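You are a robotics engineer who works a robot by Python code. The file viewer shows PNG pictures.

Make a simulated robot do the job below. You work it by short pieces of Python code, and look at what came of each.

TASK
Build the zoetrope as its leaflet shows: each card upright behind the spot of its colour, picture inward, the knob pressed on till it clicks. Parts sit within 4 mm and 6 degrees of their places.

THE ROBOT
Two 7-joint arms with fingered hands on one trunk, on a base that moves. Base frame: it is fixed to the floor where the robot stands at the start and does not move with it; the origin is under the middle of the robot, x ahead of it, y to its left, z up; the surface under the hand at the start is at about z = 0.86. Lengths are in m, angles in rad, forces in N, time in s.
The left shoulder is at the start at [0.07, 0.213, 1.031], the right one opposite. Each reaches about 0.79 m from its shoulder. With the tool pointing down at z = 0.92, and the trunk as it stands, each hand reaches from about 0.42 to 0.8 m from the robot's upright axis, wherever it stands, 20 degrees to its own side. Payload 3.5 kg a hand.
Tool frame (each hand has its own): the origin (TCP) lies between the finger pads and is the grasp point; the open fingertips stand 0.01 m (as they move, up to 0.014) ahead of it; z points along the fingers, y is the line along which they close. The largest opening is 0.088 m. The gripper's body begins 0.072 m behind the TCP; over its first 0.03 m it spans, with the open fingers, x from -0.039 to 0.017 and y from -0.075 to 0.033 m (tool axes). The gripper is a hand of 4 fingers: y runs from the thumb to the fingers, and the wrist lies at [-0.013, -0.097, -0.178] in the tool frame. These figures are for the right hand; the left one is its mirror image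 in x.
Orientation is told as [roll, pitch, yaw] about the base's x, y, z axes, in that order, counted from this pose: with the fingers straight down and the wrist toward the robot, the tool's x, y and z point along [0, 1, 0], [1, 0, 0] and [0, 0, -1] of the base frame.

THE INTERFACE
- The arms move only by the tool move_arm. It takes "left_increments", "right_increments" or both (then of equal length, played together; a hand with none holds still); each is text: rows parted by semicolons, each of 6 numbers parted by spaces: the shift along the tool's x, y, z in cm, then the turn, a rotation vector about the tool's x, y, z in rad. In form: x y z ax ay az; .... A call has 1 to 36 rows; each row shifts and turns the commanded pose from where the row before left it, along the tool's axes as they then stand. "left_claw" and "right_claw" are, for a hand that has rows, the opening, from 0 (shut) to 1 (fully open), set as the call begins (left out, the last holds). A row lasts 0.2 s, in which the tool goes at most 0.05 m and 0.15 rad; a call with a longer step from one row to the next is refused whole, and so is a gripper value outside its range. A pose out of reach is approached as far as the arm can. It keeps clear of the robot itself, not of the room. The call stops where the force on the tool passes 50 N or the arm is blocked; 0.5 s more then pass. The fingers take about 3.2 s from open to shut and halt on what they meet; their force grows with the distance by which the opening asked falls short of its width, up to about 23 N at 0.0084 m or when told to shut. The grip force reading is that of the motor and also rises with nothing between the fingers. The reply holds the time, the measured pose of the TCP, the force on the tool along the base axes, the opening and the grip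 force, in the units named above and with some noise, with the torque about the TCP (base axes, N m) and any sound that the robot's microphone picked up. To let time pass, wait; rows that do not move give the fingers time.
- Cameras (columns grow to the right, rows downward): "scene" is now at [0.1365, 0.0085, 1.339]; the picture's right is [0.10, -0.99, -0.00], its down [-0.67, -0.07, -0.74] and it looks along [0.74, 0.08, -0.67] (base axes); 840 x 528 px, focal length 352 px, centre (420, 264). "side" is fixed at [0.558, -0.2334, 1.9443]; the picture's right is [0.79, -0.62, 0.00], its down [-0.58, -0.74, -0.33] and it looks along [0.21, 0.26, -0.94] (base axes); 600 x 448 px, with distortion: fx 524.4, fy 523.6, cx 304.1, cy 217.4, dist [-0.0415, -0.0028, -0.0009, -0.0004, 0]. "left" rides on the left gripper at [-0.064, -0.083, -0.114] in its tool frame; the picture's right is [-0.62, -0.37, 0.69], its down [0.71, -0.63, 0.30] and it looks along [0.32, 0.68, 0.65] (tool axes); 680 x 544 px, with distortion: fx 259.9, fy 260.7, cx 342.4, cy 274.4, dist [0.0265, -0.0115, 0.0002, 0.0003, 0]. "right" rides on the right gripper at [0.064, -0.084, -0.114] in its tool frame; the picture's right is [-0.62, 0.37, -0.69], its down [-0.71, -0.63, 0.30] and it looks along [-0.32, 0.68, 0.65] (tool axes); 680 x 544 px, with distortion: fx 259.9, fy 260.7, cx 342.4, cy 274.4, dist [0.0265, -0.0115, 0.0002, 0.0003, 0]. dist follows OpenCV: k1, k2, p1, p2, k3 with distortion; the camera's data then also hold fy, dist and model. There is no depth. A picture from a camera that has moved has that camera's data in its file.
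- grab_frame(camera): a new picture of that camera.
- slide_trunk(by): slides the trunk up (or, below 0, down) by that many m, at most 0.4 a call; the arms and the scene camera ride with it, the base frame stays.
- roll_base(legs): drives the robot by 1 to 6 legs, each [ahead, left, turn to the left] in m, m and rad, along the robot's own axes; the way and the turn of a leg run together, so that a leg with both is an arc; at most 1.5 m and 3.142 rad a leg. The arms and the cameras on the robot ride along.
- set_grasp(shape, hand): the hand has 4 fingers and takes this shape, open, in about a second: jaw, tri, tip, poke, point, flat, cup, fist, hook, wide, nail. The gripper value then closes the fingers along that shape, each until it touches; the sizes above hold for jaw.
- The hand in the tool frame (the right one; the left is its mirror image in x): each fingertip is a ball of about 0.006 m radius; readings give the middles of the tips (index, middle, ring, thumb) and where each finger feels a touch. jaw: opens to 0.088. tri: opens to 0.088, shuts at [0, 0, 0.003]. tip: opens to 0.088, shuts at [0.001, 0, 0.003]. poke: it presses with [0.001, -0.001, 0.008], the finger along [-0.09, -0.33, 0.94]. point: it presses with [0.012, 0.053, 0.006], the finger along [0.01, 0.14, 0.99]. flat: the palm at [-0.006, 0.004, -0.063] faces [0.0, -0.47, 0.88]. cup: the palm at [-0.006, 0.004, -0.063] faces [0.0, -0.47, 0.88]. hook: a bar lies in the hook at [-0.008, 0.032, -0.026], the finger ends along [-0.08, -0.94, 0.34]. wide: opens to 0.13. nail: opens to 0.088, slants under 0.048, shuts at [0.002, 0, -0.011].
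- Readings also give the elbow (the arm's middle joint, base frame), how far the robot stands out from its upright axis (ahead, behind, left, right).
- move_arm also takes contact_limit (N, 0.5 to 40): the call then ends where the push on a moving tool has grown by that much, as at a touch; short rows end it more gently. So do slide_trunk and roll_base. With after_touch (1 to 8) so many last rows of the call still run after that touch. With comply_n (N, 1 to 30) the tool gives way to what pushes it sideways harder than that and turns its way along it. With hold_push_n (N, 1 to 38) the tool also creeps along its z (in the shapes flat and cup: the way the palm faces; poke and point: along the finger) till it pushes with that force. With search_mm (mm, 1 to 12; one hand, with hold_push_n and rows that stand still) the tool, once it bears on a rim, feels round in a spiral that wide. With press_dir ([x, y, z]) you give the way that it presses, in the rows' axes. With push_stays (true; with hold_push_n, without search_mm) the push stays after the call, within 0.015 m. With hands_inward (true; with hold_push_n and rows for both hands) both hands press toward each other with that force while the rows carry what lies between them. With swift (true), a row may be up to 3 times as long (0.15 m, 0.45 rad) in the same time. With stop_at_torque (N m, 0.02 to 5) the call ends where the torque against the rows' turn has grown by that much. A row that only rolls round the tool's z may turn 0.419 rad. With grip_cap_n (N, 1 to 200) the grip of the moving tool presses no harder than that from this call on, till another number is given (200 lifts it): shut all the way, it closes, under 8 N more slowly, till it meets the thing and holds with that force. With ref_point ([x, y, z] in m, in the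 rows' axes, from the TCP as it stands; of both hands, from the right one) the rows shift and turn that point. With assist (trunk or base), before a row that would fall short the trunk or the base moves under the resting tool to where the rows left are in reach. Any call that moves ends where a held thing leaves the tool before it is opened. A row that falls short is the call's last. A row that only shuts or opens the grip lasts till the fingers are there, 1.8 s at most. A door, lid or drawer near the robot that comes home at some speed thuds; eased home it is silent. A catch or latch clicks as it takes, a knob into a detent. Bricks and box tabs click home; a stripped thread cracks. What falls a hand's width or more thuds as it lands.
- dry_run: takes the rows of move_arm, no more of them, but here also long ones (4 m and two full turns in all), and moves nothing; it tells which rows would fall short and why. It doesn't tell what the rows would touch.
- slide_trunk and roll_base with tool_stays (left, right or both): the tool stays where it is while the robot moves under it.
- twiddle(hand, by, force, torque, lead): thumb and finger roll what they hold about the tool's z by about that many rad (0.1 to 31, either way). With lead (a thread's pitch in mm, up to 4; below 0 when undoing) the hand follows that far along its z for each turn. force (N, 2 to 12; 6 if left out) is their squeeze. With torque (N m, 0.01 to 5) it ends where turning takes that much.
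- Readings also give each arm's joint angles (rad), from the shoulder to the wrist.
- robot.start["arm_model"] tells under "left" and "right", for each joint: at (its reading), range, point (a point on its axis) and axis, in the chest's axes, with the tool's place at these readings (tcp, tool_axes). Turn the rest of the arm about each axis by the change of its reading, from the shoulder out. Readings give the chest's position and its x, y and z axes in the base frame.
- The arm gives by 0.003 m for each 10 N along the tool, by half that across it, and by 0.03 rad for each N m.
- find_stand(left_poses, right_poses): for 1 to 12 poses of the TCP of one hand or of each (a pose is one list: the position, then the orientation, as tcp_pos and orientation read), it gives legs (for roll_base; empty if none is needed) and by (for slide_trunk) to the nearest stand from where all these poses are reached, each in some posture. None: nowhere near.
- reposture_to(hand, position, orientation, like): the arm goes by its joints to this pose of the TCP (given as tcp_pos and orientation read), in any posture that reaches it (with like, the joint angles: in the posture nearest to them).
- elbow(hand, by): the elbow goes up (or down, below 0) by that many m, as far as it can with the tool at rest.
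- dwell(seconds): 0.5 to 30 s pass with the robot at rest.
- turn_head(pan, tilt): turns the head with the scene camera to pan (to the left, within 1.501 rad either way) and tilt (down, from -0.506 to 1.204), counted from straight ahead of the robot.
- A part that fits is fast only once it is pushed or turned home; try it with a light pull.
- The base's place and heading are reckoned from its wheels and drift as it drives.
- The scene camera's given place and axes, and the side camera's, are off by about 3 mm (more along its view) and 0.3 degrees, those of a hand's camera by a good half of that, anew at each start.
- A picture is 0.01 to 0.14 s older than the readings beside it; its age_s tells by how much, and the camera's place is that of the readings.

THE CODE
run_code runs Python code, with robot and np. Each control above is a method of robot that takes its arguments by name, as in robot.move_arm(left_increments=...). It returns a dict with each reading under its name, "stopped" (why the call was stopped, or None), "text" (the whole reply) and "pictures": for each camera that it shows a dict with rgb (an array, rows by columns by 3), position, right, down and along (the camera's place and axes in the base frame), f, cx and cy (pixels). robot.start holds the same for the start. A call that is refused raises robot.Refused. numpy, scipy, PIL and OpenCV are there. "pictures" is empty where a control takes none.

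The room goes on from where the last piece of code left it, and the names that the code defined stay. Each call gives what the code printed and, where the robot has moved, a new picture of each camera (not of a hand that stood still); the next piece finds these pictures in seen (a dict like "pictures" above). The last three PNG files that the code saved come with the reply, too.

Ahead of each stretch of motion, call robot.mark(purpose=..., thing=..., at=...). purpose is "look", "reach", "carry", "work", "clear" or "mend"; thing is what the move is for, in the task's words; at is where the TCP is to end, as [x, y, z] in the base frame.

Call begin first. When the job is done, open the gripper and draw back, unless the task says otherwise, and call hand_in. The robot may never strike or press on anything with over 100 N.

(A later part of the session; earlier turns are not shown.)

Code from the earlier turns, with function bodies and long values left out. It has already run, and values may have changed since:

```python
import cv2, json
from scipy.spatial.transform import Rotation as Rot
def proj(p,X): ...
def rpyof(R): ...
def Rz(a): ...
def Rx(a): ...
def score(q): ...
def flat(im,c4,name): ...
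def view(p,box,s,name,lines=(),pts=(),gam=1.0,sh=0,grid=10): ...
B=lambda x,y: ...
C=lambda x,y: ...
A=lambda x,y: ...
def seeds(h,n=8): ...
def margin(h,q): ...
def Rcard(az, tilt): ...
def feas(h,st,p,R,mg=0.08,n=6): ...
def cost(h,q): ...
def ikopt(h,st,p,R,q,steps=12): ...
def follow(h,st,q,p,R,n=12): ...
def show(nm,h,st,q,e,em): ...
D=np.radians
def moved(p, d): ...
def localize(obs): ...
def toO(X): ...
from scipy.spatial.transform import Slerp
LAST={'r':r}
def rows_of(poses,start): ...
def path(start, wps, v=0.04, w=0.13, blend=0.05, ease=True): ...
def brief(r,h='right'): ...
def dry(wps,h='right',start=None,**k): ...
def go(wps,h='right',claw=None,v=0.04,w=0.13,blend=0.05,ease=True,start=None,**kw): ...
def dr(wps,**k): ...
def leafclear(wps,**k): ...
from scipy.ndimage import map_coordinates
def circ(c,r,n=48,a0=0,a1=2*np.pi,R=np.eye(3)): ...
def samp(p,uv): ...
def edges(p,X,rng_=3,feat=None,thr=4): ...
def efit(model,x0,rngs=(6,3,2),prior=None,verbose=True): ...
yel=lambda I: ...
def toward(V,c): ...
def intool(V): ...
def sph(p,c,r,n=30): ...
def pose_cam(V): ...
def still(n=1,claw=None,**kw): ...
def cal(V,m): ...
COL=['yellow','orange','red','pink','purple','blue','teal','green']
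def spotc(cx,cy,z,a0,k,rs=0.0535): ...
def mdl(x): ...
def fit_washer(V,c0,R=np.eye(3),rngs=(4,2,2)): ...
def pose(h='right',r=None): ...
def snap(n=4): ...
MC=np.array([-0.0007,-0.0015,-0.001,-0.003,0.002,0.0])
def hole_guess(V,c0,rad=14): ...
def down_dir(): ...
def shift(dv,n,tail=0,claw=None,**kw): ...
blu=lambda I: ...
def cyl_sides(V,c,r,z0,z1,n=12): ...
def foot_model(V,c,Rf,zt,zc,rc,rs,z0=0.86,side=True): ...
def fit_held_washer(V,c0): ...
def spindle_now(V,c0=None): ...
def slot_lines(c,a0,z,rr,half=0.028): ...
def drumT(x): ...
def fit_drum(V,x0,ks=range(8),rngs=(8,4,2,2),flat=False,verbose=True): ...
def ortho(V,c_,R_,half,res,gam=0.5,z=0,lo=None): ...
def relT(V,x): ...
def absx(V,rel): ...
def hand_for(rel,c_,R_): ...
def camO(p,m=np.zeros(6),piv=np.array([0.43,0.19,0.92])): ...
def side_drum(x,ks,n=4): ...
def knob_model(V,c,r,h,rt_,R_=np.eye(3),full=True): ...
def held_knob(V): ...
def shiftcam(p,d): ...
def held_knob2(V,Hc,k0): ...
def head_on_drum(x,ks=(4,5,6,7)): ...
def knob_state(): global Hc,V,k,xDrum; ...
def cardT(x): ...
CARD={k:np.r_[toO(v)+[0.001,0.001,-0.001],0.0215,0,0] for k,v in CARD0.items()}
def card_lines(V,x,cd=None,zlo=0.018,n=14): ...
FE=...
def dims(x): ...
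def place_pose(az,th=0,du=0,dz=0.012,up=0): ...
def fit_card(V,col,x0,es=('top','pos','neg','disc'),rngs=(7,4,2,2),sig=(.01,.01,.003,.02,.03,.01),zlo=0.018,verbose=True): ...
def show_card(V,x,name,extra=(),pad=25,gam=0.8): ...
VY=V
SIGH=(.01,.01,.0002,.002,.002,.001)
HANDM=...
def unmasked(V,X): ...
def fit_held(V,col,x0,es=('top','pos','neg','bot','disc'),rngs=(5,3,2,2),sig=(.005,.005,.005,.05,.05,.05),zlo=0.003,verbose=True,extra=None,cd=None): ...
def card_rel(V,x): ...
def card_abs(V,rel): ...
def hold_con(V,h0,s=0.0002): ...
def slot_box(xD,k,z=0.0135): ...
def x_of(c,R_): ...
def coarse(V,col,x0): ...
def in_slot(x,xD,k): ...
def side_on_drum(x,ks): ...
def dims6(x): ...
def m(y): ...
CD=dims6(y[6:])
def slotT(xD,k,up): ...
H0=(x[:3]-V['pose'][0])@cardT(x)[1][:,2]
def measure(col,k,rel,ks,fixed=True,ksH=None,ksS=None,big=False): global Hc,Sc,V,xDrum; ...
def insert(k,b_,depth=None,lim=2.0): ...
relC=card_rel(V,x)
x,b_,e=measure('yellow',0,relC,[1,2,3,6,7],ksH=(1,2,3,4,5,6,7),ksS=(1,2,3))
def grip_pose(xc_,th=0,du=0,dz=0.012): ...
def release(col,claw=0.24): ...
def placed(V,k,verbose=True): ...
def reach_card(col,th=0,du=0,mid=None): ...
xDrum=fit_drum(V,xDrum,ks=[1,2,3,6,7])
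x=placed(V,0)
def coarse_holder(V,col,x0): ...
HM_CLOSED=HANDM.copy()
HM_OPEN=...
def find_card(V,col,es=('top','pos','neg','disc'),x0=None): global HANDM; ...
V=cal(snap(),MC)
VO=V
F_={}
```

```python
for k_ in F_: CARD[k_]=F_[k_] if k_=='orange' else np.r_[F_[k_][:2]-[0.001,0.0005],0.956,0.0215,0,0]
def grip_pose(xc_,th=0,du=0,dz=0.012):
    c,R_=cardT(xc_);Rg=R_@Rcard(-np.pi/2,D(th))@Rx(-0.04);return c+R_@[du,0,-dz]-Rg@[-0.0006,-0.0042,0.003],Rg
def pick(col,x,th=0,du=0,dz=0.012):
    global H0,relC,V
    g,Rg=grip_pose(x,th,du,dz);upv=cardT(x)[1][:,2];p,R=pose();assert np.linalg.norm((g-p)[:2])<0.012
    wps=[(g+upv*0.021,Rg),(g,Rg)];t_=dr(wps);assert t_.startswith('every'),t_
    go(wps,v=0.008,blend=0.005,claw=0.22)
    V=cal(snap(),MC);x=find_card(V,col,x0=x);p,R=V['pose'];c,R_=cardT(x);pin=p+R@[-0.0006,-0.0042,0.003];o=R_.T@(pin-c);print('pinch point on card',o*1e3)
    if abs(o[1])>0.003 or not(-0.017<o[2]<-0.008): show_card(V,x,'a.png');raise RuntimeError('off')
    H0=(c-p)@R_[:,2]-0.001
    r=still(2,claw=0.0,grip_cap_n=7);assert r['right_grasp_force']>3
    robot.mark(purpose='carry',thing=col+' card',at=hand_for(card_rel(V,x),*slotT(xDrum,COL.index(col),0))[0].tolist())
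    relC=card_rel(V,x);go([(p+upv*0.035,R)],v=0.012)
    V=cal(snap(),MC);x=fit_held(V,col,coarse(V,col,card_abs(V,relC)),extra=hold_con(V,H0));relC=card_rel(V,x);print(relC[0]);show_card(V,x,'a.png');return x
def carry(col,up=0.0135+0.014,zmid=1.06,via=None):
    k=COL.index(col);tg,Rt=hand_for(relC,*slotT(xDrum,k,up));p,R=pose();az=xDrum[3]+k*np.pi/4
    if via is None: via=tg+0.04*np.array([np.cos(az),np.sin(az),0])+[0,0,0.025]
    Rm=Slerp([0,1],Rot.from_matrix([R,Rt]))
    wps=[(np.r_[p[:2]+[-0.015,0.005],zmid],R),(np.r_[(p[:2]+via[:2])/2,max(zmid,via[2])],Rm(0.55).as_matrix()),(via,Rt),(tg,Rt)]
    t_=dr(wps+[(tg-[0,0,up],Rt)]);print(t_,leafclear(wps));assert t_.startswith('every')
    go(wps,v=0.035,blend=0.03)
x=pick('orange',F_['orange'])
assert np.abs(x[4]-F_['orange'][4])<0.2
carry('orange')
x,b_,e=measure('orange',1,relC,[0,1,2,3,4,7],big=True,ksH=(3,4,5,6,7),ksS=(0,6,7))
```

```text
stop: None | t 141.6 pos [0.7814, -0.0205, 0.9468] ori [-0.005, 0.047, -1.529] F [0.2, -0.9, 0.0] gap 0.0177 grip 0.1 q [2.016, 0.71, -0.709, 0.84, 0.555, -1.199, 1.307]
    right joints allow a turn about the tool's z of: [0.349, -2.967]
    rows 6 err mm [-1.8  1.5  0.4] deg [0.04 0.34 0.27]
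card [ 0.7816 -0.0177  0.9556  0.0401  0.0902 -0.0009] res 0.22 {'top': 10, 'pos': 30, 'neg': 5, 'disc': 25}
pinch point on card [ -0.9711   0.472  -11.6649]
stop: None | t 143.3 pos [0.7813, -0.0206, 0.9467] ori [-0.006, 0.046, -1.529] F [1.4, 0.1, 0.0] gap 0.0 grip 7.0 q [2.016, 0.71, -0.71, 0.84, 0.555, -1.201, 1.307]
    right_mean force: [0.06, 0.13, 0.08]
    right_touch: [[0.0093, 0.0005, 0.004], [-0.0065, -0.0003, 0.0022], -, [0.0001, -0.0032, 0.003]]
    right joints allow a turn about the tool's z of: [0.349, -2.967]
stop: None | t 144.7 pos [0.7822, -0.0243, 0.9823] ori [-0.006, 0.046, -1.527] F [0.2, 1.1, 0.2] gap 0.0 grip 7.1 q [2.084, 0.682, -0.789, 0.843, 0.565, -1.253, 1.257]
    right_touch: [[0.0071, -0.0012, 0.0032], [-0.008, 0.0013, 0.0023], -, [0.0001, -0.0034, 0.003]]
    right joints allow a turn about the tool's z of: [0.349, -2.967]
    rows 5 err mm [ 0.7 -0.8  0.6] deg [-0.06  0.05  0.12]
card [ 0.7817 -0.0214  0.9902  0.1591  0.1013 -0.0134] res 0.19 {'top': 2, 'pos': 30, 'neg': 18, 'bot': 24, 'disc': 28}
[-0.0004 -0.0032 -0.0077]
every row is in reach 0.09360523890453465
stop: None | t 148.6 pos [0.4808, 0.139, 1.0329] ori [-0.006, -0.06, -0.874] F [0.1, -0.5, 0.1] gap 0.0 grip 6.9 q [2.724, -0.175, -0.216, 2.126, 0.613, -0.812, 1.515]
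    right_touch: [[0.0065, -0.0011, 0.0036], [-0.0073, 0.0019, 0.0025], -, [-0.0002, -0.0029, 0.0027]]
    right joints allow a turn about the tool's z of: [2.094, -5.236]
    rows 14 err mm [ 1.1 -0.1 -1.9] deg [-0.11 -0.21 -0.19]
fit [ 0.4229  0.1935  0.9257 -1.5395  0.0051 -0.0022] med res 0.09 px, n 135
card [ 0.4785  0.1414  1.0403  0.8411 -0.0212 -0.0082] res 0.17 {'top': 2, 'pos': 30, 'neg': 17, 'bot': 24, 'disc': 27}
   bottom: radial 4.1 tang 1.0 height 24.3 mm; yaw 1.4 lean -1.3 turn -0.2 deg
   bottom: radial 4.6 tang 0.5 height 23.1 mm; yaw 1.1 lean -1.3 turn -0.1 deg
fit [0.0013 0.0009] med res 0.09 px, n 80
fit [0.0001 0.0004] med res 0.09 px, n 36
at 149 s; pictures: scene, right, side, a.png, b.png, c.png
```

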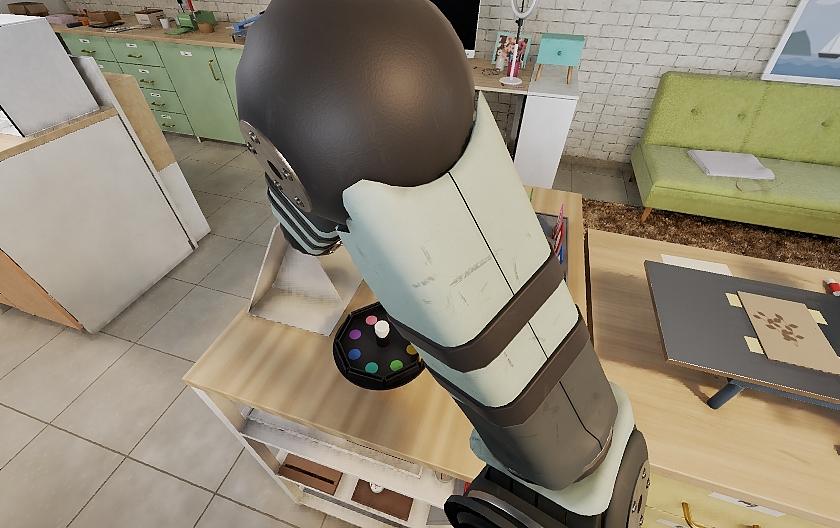

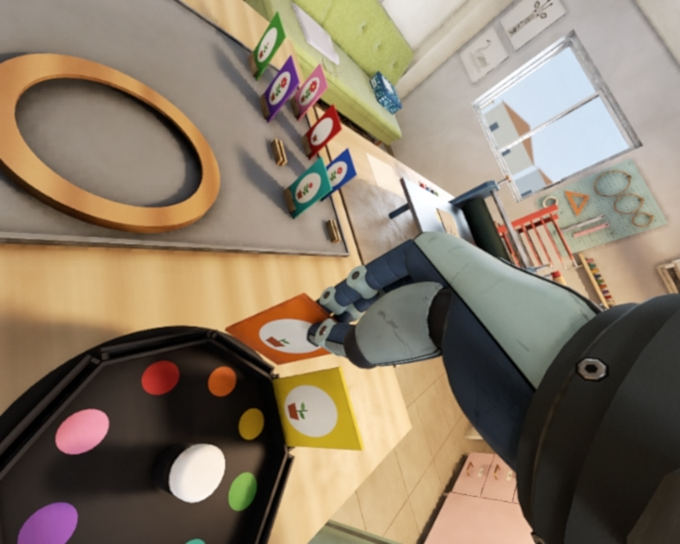

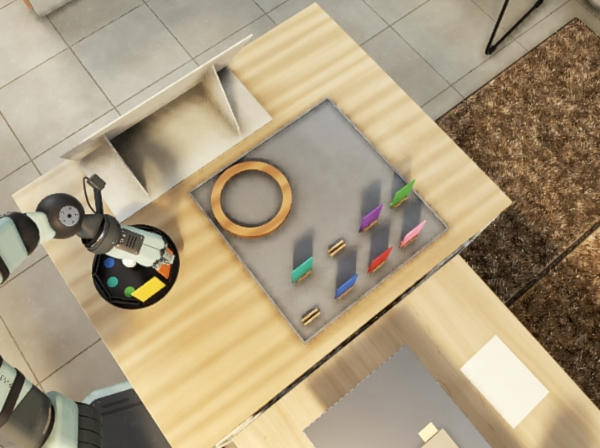

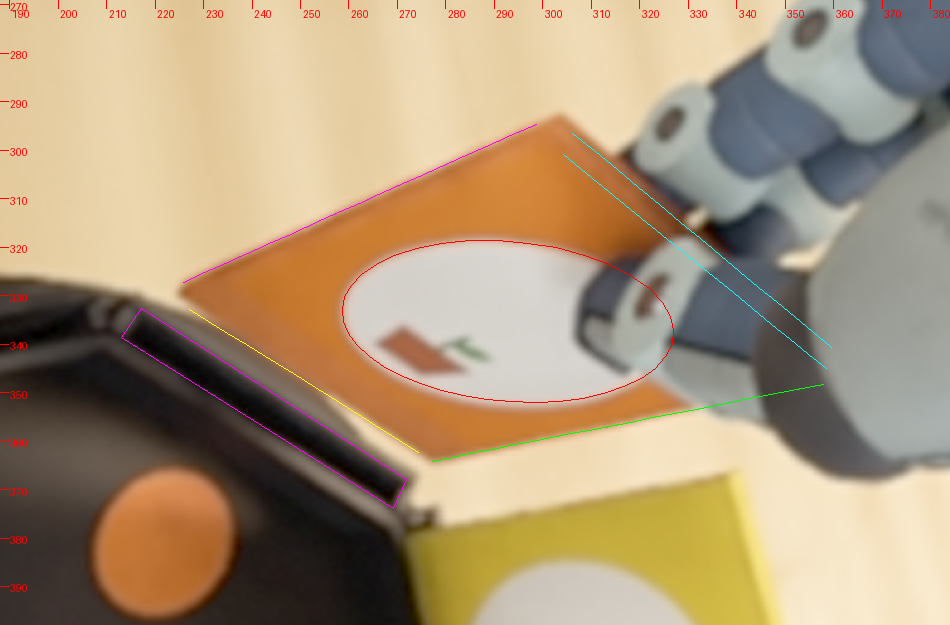

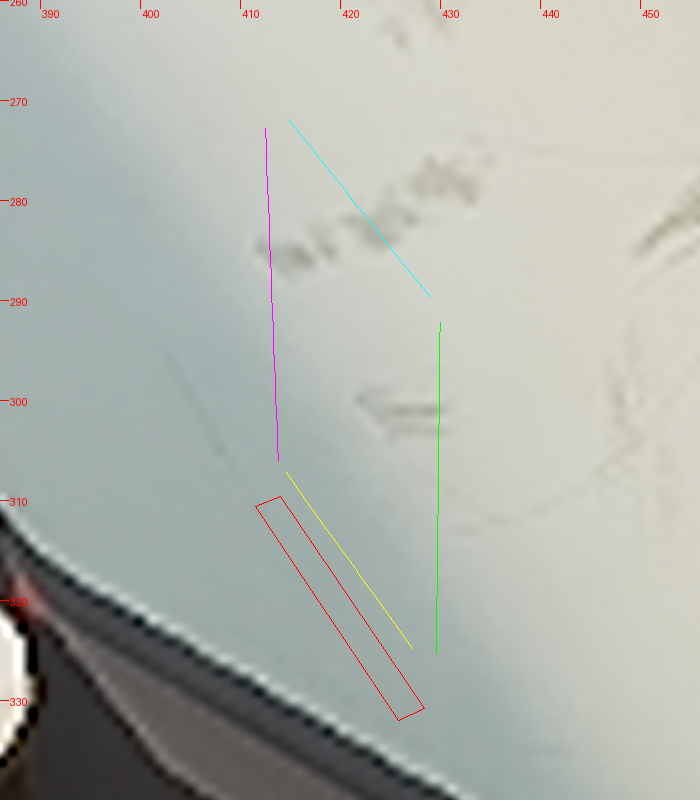

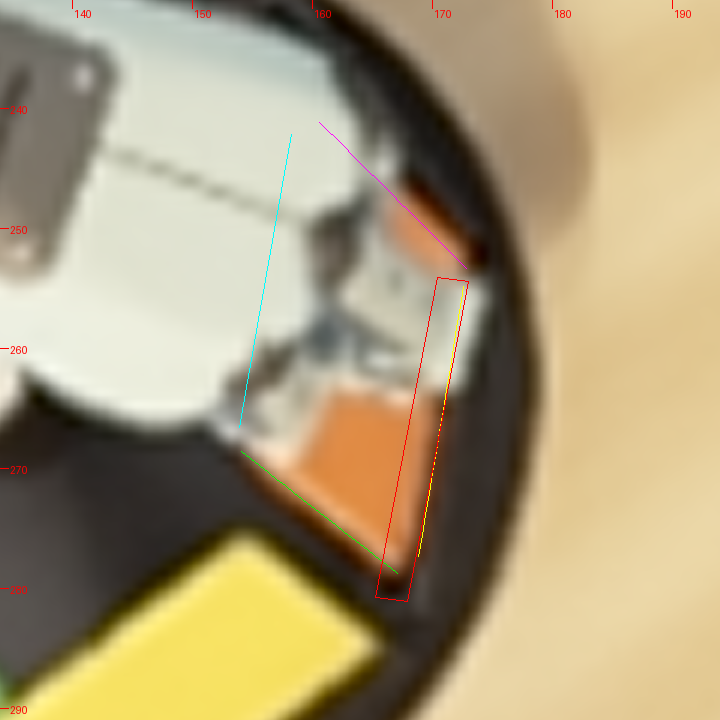

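```python
def align(col,x,ks,**kw):
    global relC
    k=COL.index(col);relC=card_rel(V,x);tg,Rt=hand_for(relC,*slotT(xDrum,k,0.0135+0.004));assert np.linalg.norm(tg-pose()[0])<0.022
    go([(tg,Rt)],v=0.004,w=0.03)
    x,b_,e=measure(col,k,relC,ks,**kw);relC=card_rel(V,x);return x,b_,e
def check_in(col,ks):
    global V,xDrum
    k=COL.index(col);V=cal(snap(),MC);xDrum=fit_drum(V,xDrum,ks=ks);x0=card_abs(V,relC);print('if rigid:');in_slot(x0,xDrum,k)
    x=fit_held(V,col,x0,('top','pos','neg','disc'),zlo=0.018,extra=hold_con(V,H0,0.0005));b_,e=in_slot(x,xDrum,k);show_card(V,x,'a.png',extra=[slot_box(xDrum,k)],gam=0.6);return x,b_,e
KS=[0,1,2,3,4,7]
x,b_,e=align('orange',x,KS,ksS=(5,6,7))
if np.abs(b_[:2]).max()<0.0025 and np.abs(e).max()<0.025:
    insert(1,b_);x,b_,e=check_in('orange',KS)
```

```text
stop: None | t 149.6 pos [0.4794, 0.1405, 1.0255] ori [-0.009, -0.038, -0.896] F [-0.3, -0.4, 0.1] gap 0.0 grip 7.3 q [2.717, -0.154, -0.209, 2.119, 0.604, -0.819, 1.543]
    right_touch: [[0.0073, -0.0011, 0.0036], [-0.0078, 0.0012, 0.0029], -, [0.0001, -0.003, 0.0034]]
    right joints allow a turn about the tool's z of: [2.094, -5.411]
    rows 4 err mm [ 0.5  0.1 -0.7] deg [ 0.39 -0.29  0.13]
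fit [ 0.4239  0.1926  0.924  -1.5393  0.0048 -0.0012] med res 0.12 px, n 139
card [ 0.4772  0.1423  1.033   0.8137  0.0114 -0.0155] res 0.15 {'top': 2, 'pos': 30, 'neg': 17, 'bot': 24, 'disc': 27}
   bottom: radial -1.8 tang 1.3 height 18.6 mm; yaw -0.2 lean 0.5 turn -0.6 deg
   bottom: radial -0.8 tang 0.3 height 16.1 mm; yaw -0.7 lean 0.6 turn -0.5 deg
fit [ 0.0014 -0.001 ] med res 0.08 px, n 45
stop: None | t 152.1 pos [0.477, 0.1385, 1.0066] ori [-0.01, -0.039, -0.896] F [-0.4, 0.9, -0.3] gap 0.0 grip 7.6 q [2.676, -0.129, -0.195, 2.14, 0.595, -0.763, 1.592]
    right_touch: [[0.0068, -0.0004, 0.0042], [-0.0084, 0.002, 0.0032], -, [0.0004, -0.0023, 0.0026]]
    right joints allow a turn about the tool's z of: [2.094, -1.222]
    rows 11 err mm [-2.9  0.2  0.7] deg [-0.08  0.01 -0.  ]
fit [ 0.4217  0.1925  0.9248 -1.5402  0.0041 -0.0015] med res 0.10 px, n 134
if rigid:
   bottom: radial -0.5 tang -0.4 height -1.1 mm; yaw -0.1 lean 0.5 turn -0.6 deg
card [ 0.4749  0.14    1.014   0.8244  0.0048 -0.0195] res 0.13 {'top': 2, 'pos': 30, 'neg': 14, 'disc': 27}
   bottom: radial 0.3 tang -0.1 height -1.1 mm; yaw 0.5 lean 0.2 turn -0.9 deg
at 152 s; pictures: scene, right, side, c.png, a.png
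```

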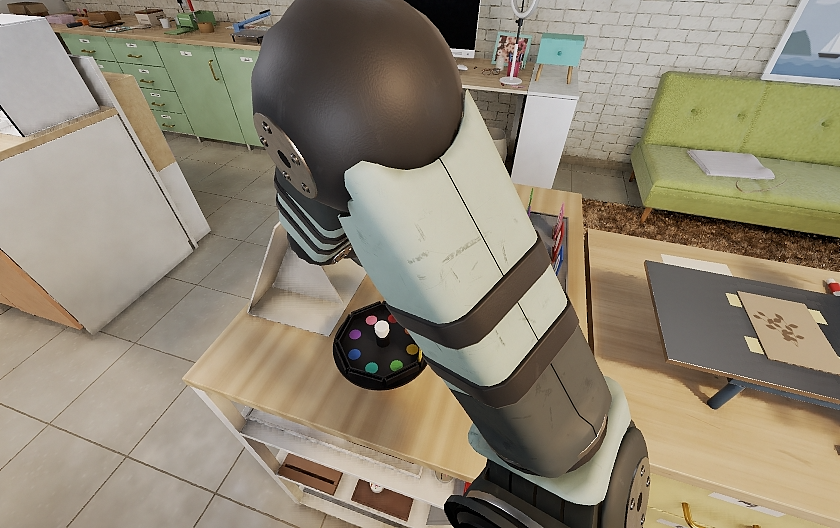

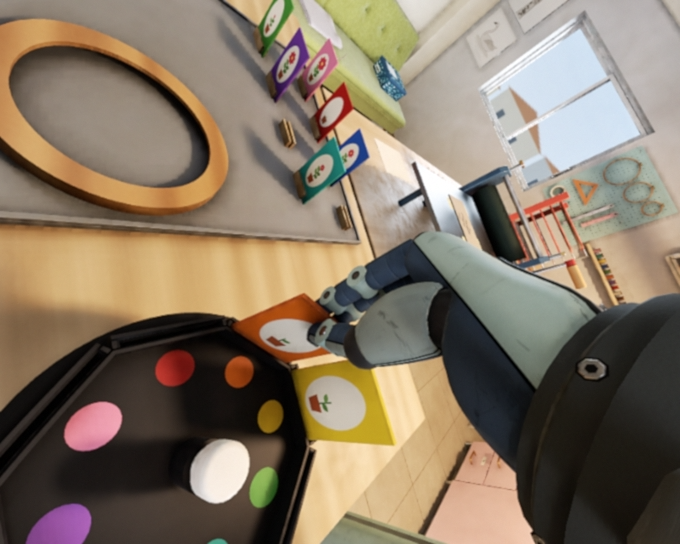

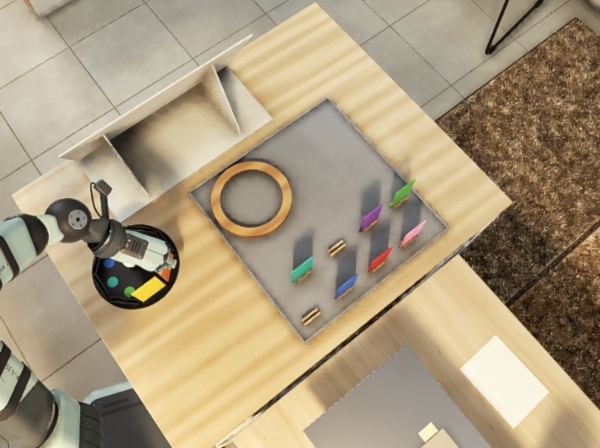

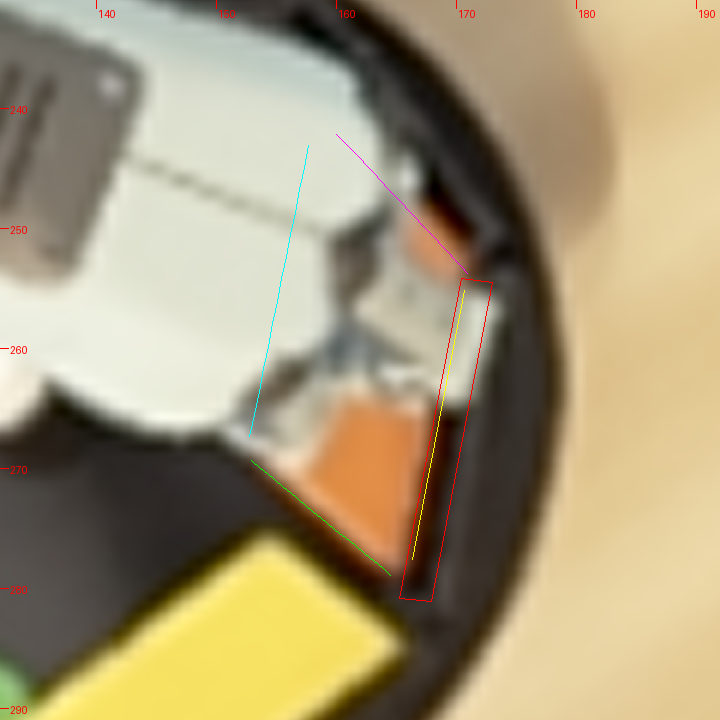

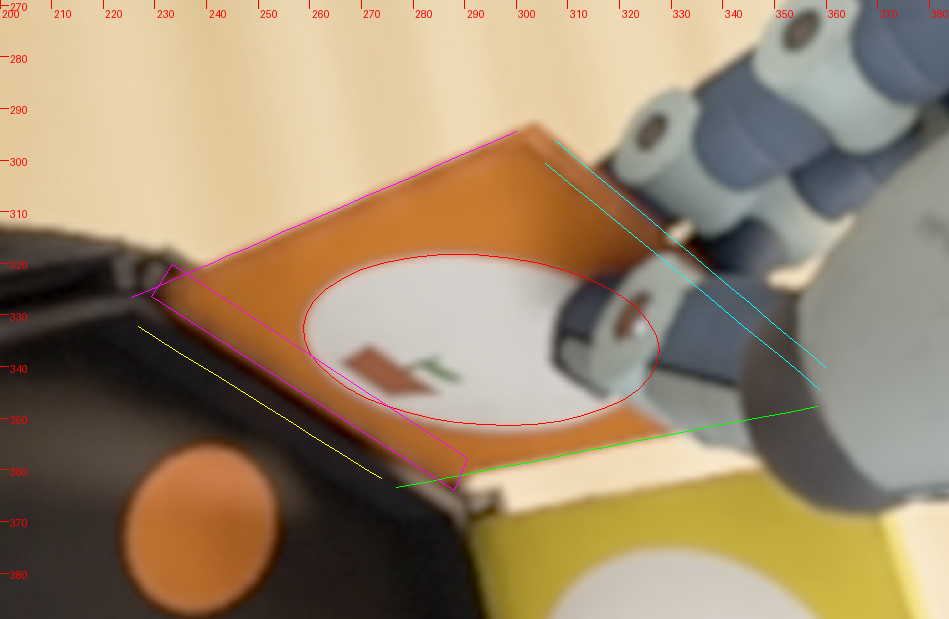

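```python
release('orange')
def try_cycle(col,th,du=0,az=None,dz=0.012):
    k=COL.index(col);xD=xDrum.copy()
    if az is not None: xD[3]=D(az)-k*np.pi/4
    g,Rg=grip_pose(CARD[col],th,du,dz);q,Rq=grip_pose(x_of(*slotT(xD,k,0)),th,du,dz);p,R=pose();a_=xD[3]+k*np.pi/4
    yaw=lambda A,B:np.arctan2(*(B@A.T)[1::-1,0])
    d1=(a_+np.pi/2+np.pi/2)%(2*np.pi)-np.pi/2;via=q+0.04*np.array([np.cos(a_),np.sin(a_),0])+[0,0,0.05]
    w1=[(np.r_[(p[:2]+g[:2])/2,1.045],Slerp([0,1],Rot.from_matrix([R,Rg]))(0.5).as_matrix()),(g+[0,0,0.035],Rg),(g+[0.003,0,0],Rg)]
    w2=[(g+[-0.015,0,0.11],Rg),(np.r_[(g[:2]+via[:2])/2,1.06],Rz(d1*0.55)@Rg),(via,Rq),(q+[0,0,0.028],Rq),(q,Rq)]
    t1=dr(w1,blend=0.001,ease=False)
    return t1[:150] if not t1.startswith('every') else 'pick ok; '+dr(w1+w2,blend=0.001,v=0.06,w=0.2,ease=False)[:170]
res={th:try_cycle('red',th) for th in (0,5,10,15)};print(res)
th=[t for t in (10,5,15,0) if res[t].endswith('every row is in reach')][0];TH=th
xg=reach_card('red',th);V=cal(snap(),MC);xg=find_card(V,'red');print((xg-CARD['red'])*1e3);show_card(V,xg,'a.png')
```

```text
stop: None | t 155.0 pos [0.477, 0.1384, 1.0434] ori [-0.01, -0.039, -0.896] F [1.1, -0.3, 0.3] gap 0.0224 grip 0.1 q [2.756, -0.173, -0.222, 2.112, 0.616, -0.859, 1.501]
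    right joints allow a turn about the tool's z of: [2.094, -5.411]
{0: 'pick ok; every row is in reach', 5: 'pick ok; every row is in reach', 10: 'pick ok; every row is in reach', 15: 'pick ok; every row is in reach'}
every row is in reach 0.09978068024672142
stop: None | t 159.0 pos [0.8248, -0.0953, 0.9761] ori [0.175, -0.038, -1.561] F [0.2, 0.5, 0.0] gap 0.0251 grip 0.0 q [2.058, 0.796, -0.829, 0.799, 0.555, -1.058, 1.325]
    right joints allow a turn about the tool's z of: [0.349, -2.618]
    rows 14 err mm [-0.7 -1.6 -3.1] deg [ 0.08 -0.02 -0.27]
fit [ 0.8258 -0.0908  0.9527  0.0214 -0.0057 -0.0003] med res 0.14 px, n 74
[ 0.425  -1.2218 -3.3436 -0.0596 -5.7283 -0.3183]
card [ 0.8261 -0.0892  0.9559  0.0493 -0.0133 -0.0007] res 0.30 {'top': 12, 'pos': 30, 'neg': 15, 'disc': 30}
[  0.7743   0.3804  -0.0788  27.8207 -13.2899  -0.6963]
at 159 s; pictures: scene, right, side, a.png
```

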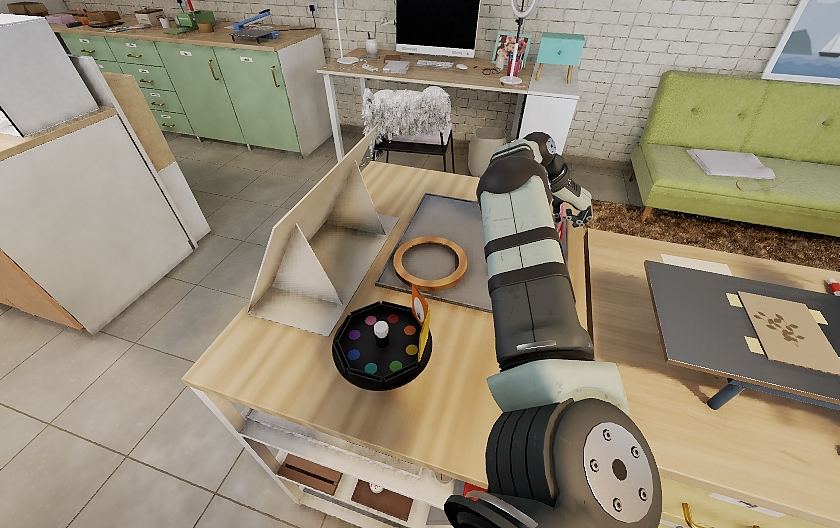

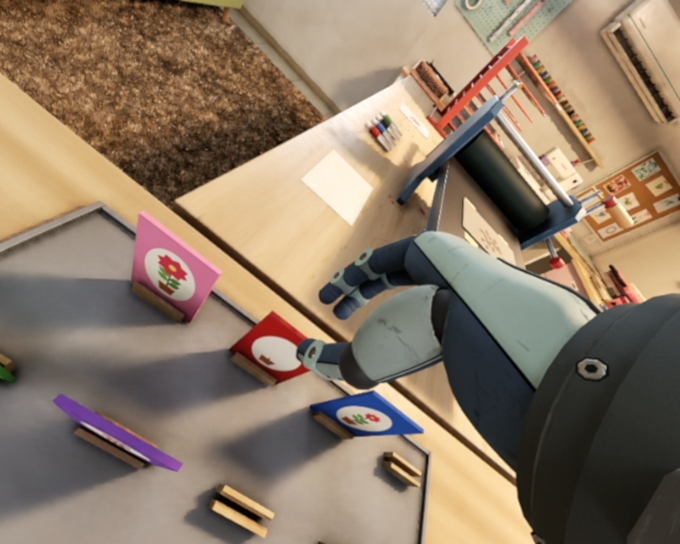

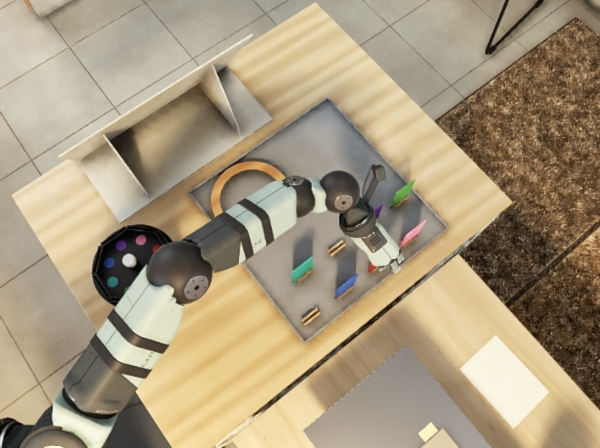

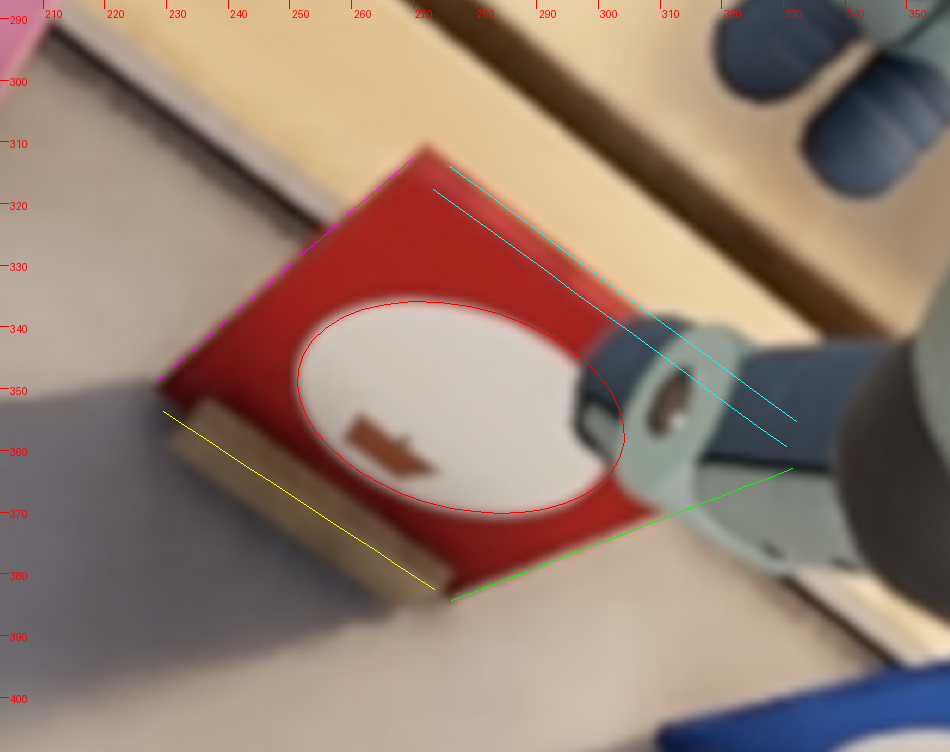

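```python
VR=V
ob_=[('purple',VO,('top','pos','neg','disc')),('pink',VO,('top','pos','neg','disc')),('red',VO,('top','pos','neg','disc')),('teal',VO,('top','pos','neg','disc')),('blue',VY,('top','pos','neg','disc')),('pink',VR,('top','pos','neg','disc')),('blue',VR,('top','pos','neg','disc'))]
def m(y):
    cd=dict(w=y[0],h=0.09,t=0.003,ra=y[1],rb=y[2],zc=y[3]);o=[]
    for i,(col,V_,es) in enumerate(ob_):
        L=card_lines(V_,np.r_[y[4+3*i:6+3*i],0.9558,0.0215,y[6+3*i],0],cd);o+=[(V_,L[e],None if e=='disc' else FE[col]) for e in es]
    return o
y=efit(m,np.r_[0.051,0.018,0.029,0.0395,np.concatenate([[CARD[c_][0]+.001,CARD[c_][1],-0.005] for c_,_,_ in ob_])],rngs=(4,2,2));print(CD,y[:4]*1e3)
xg[3]=0.0215;xg[4]=-0.005
x=pick('red',xg,TH)
assert abs(x[4])<0.2
carry('red')
KS=[1,2,3,4,5,0]
x,b_,e=measure('red',2,relC,KS,big=True,ksS=(5,6,7))
```

```text
fit [ 0.0506  0.018   0.0279  0.0395  0.8684 -0.0093  0.0063  0.9146 -0.0876  0.0046  0.8265 -0.0894  0.0112  0.6897 -0.0116  0.0015  0.7374 -0.0913  0.0039
  0.9137 -0.0877 -0.0012  0.7401 -0.0905 -0.0047] med res 0.14 px, n 657
{'w': np.float64(0.05148624464854452), 'h': np.float64(0.09050006695381015), 't': np.float64(0.0029995627555910835), 'ra': np.float64(0.018178568117457643), 'rb': np.float64(0.029804528113135997), 'zc': np.float64(0.039925796047363925)} [50.5575 18.0113 27.9335 39.4705]
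stop: None | t 160.7 pos [0.827, -0.0932, 0.9503] ori [0.175, -0.046, -1.552] F [0.4, -0.3, -0.3] gap 0.0197 grip 0.0 q [1.984, 0.815, -0.766, 0.785, 0.541, -1.023, 1.363]
    right joints allow a turn about the tool's z of: [0.175, -2.618]
    rows 6 err mm [0.8 0.1 3.1] deg [-0.09  0.02  0.24]
card [ 0.8261 -0.09    0.9559  0.031  -0.0103 -0.0022] res 0.24 {'top': 12, 'pos': 30, 'neg': 4, 'disc': 24}
pinch point on card [ 0.761   0.9498 -8.8575]
stop: None | t 162.2 pos [0.8271, -0.093, 0.9499] ori [0.175, -0.046, -1.552] F [-0.1, 0.1, -0.1] gap 0.0 grip 6.8 q [1.983, 0.815, -0.764, 0.785, 0.541, -1.023, 1.363]
    right_mean force: [0.12, -0.28, 0.03]
    right_touch: [[0.0068, 0.0, 0.0037], [-0.007, 0.0001, 0.0029], -, [-0.0007, -0.0028, 0.0022]]
    right joints allow a turn about the tool's z of: [0.175, -2.618]
stop: None | t 163.6 pos [0.8261, -0.0919, 0.9848] ori [0.175, -0.046, -1.552] F [-0.8, -0.5, -1.0] gap 0.0 grip 6.8 q [2.059, 0.785, -0.84, 0.789, 0.56, -1.07, 1.309]
    right_touch: [[0.0083, -0.0004, 0.0033], [-0.0088, 0.0001, 0.0033], -, [-0.0006, -0.0042, 0.0034]]
    right joints allow a turn about the tool's z of: [0.175, -2.618]
    rows 5 err mm [-0.9  1.1 -0.5] deg [-0.  0. -0.]
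card [ 0.8249 -0.0879  0.9894  0.0704  0.0001  0.014 ] res 0.31 {'top': 10, 'pos': 30, 'neg': 20, 'bot': 24, 'disc': 29}
[-0.0002 -0.0038 -0.0049]
every row is in reach 0.10623683945260112
stop: None | t 168.2 pos [0.5023, 0.1978, 1.0414] ori [0.185, -0.039, -0.025] F [-0.7, -0.3, -0.2] gap 0.0 grip 7.0 q [2.878, -0.197, -0.379, 2.332, 0.192, -0.091, 0.986]
    right_touch: [[0.0065, -0.0006, 0.0026], [-0.0078, 0.0003, 0.003], -, [-0.0006, -0.0032, 0.0033]]
    right joints allow a turn about the tool's z of: [3.142, -4.538]
    rows 18 err mm [2.5 2.  3.2] deg [-0.22  0.37 -0.2 ]
fit [ 0.4217  0.1911  0.9258 -1.538   0.0006  0.0004] med res 0.10 px, n 136
card [0.4985 0.1969 1.046  1.6163 0.0162 0.0142] res 0.29 {'top': 10, 'pos': 30, 'neg': 20, 'bot': 21, 'disc': 29}
   bottom: radial 1.4 tang 2.0 height 29.8 mm; yaw 0.7 lean 0.9 turn 0.9 deg
   bottom: radial 2.5 tang 1.5 height 26.6 mm; yaw -0.8 lean 1.3 turn 0.8 deg
fit [-0.0011 -0.0018] med res 0.06 px, n 46
at 168 s; pictures: scene, right, side, a.png, c.png
```

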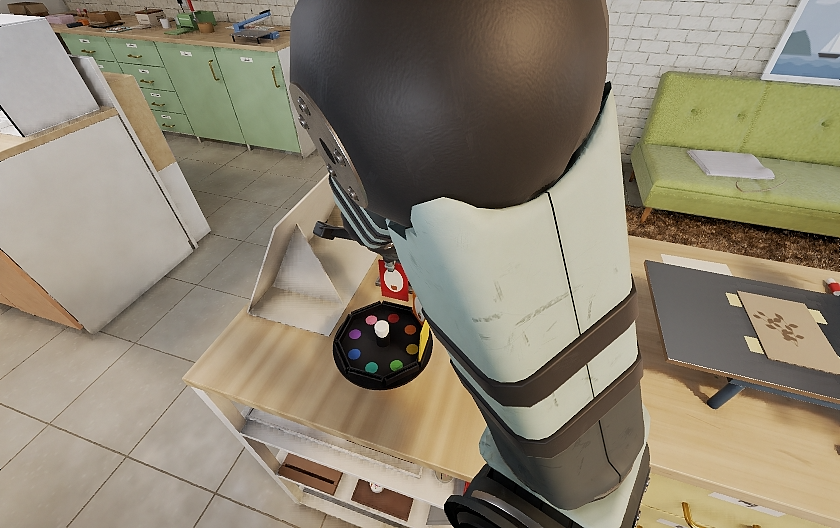

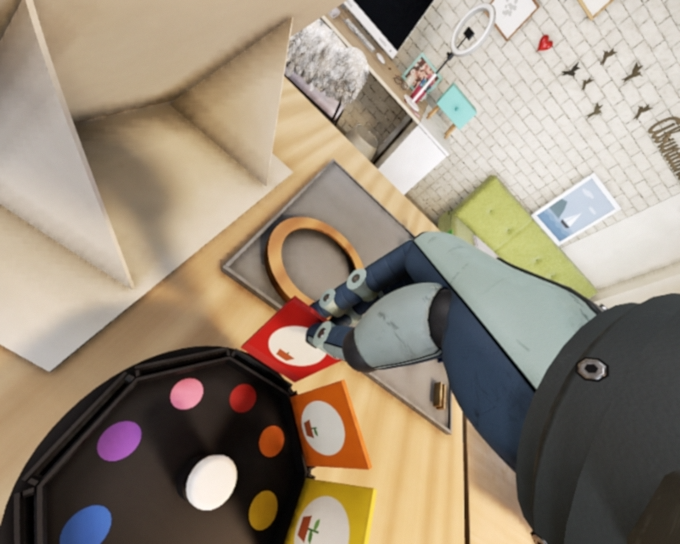

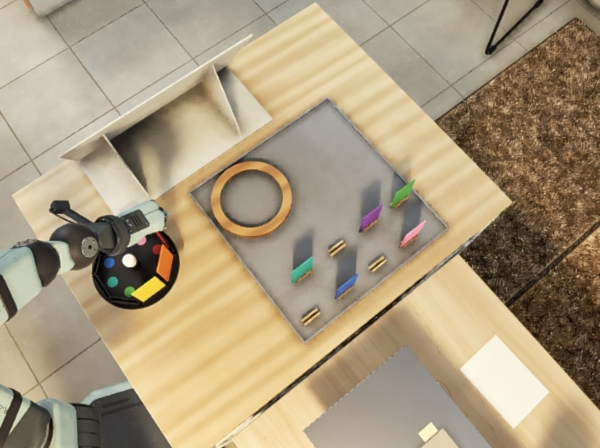

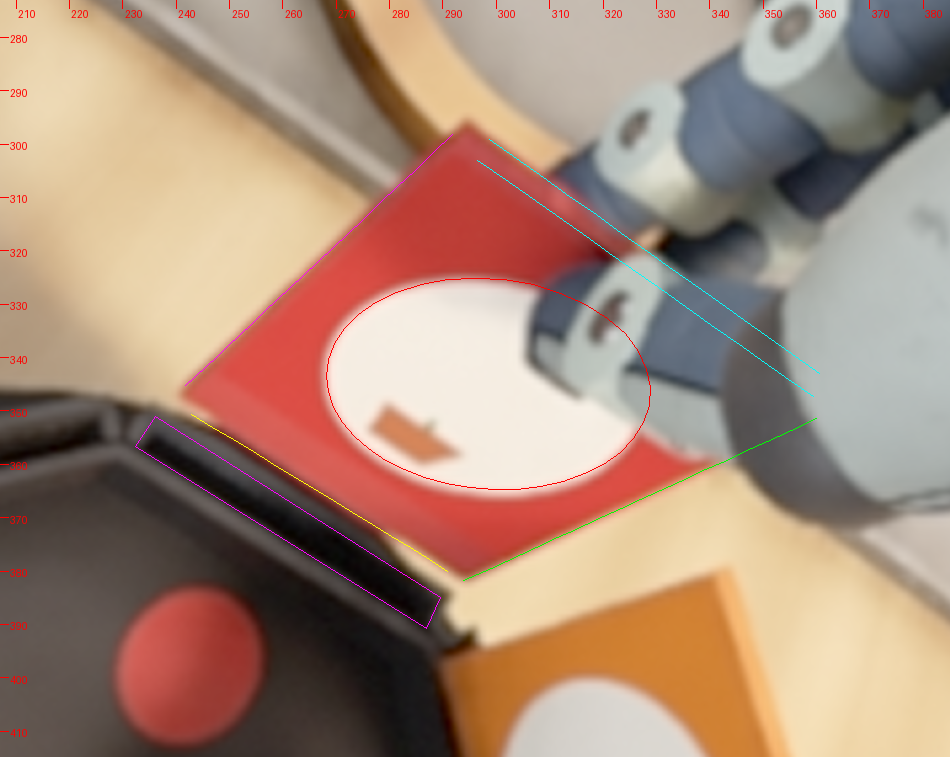

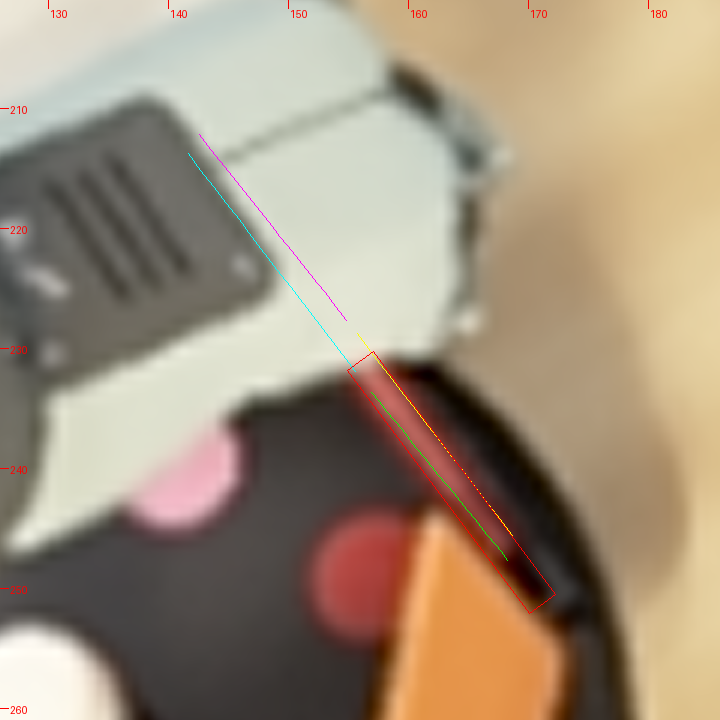

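```python
CD=dict(w=0.0507,h=0.090,t=0.003,ra=0.018,rb=0.0281,zc=0.0395)
x,b_,e=measure('red',2,card_rel(V,x),KS)
x,b_,e=align('red',x,KS,ksS=(5,6,7))
if np.abs(b_[:2]).max()<0.0025 and np.abs(e).max()<0.025:
    insert(2,b_);x,b_,e=check_in('red',KS)
```

```text
fit [ 0.4217  0.1911  0.9258 -1.5379  0.0006  0.0005] med res 0.10 px, n 136
card [0.4982 0.1974 1.0461 1.5973 0.0163 0.0166] res 0.22 {'top': 10, 'pos': 30, 'neg': 20, 'bot': 20, 'disc': 29}
   bottom: radial 1.1 tang 2.3 height 30.3 mm; yaw -0.4 lean 0.9 turn 1.0 deg
   bottom: radial 1.7 tang 2.1 height 28.9 mm; yaw -1.0 lean 1.1 turn 0.9 deg
stop: None | t 169.5 pos [0.4984, 0.1942, 1.0287] ori [0.2, -0.059, -0.019] F [-0.1, -0.8, -0.1] gap 0.0 grip 6.8 q [2.852, -0.199, -0.37, 2.384, 0.199, 0.003, 1.018]
    right_touch: [[0.0067, -0.0017, 0.0031], [-0.0085, 0.0003, 0.0036], -, [0.0005, -0.004, 0.0033]]
    right joints allow a turn about the tool's z of: [2.967, -4.538]
    rows 5 err mm [-1.5  0.1  0. ] deg [-0.14 -0.26  0.03]
fit [ 0.4215  0.1929  0.9268 -1.5401  0.0022 -0.0001] med res 0.11 px, n 136
card [ 0.4944  0.1936  1.0332  1.6076 -0.0023  0.0026] res 0.25 {'top': 11, 'pos': 30, 'neg': 19, 'bot': 24, 'disc': 29}
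   bottom: radial -1.0 tang -1.7 height 16.5 mm; yaw 0.3 lean -0.1 turn 0.3 deg
   bottom: radial -0.4 tang -1.9 height 15.1 mm; yaw -0.1 lean 0.1 turn 0.3 deg
fit [-0.0015  0.0004] med res 0.09 px, n 42
stop: None | t 171.8 pos [0.4996, 0.1948, 1.0078] ori [0.2, -0.059, -0.019] F [-0.3, 0.2, -0.1] gap 0.0 grip 6.7 q [2.791, -0.185, -0.363, 2.389, 0.206, 0.066, 1.049]
    right_touch: [[0.0064, -0.0009, 0.0025], [-0.008, 0.0, 0.0032], -, [0.0, -0.0038, 0.0028]]
    right joints allow a turn about the tool's z of: [2.967, -4.538]
    rows 10 err mm [ 0.3 -1.1 -3.4] deg [0. 0. 0.]
fit [ 0.4218  0.1925  0.9241 -1.5399  0.0039 -0.0015] med res 0.09 px, n 133
if rigid:
   bottom: radial -0.0 tang -0.8 height -1.9 mm; yaw 0.3 lean -0.0 turn 0.4 deg
card [ 0.4963  0.194   1.0121  1.6342  0.0214 -0.0069] res 0.25 {'top': 11, 'pos': 30, 'neg': 17, 'disc': 29}
   bottom: radial -1.5 tang -0.2 height -2.1 mm; yaw 1.9 lean 1.3 turn -0.2 deg
at 172 s; pictures: scene, right, side, c.png, a.png
```

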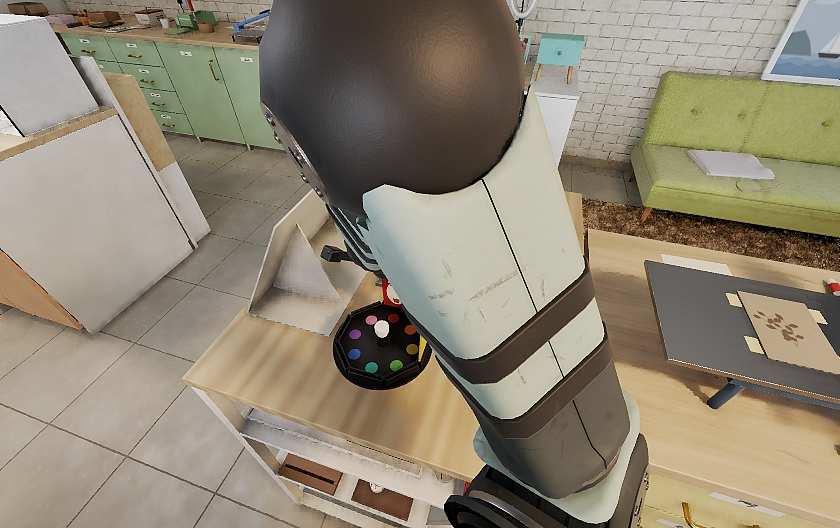

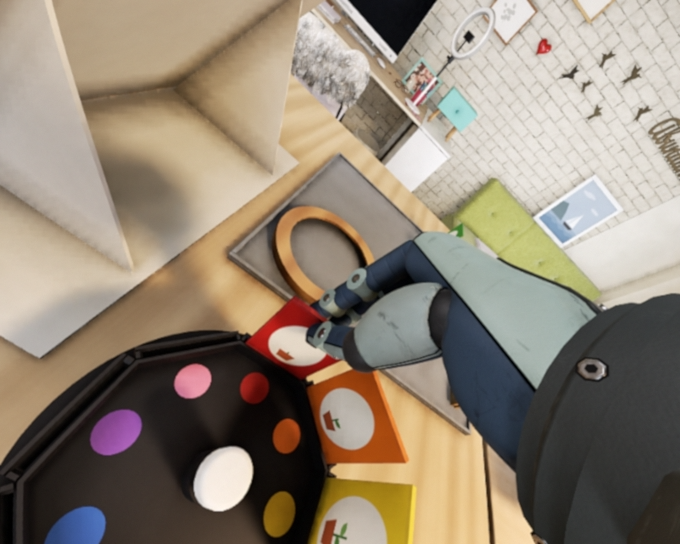

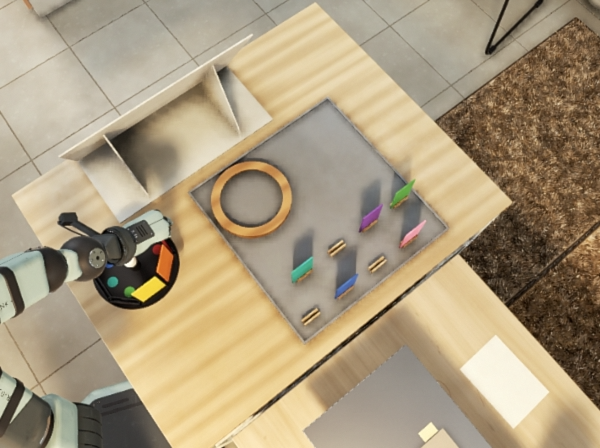

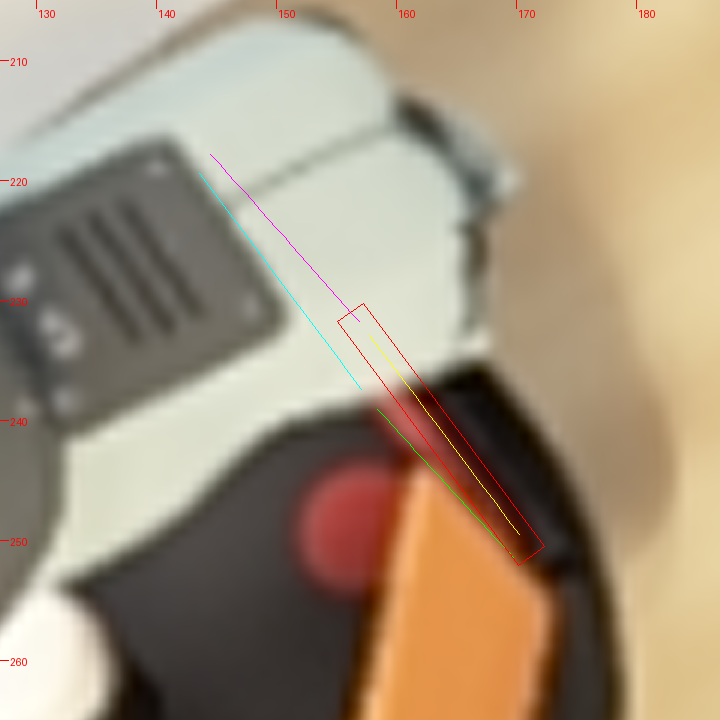

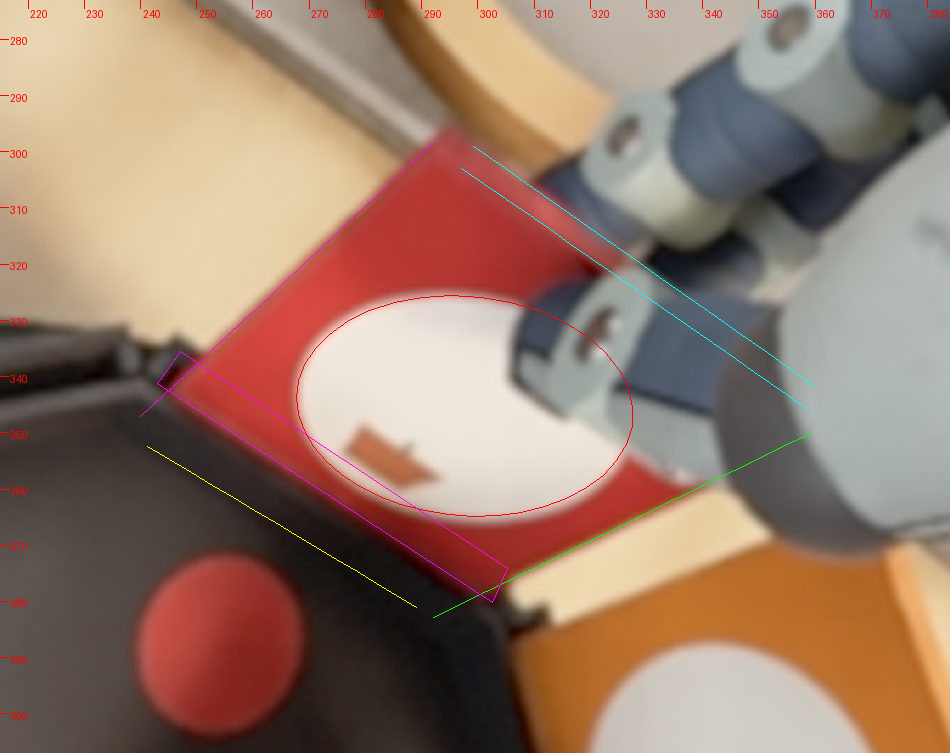

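```python
import inspect
print(pose())
```

```text
(array([0.4996, 0.1948, 1.0078]), array([[ 0.0069,  0.9981,  0.0616],
       [ 0.9801, -0.019 ,  0.1975],
       [ 0.1983,  0.059 , -0.9784]]))
at 172 s; pictures: none, as the robot has not moved
```

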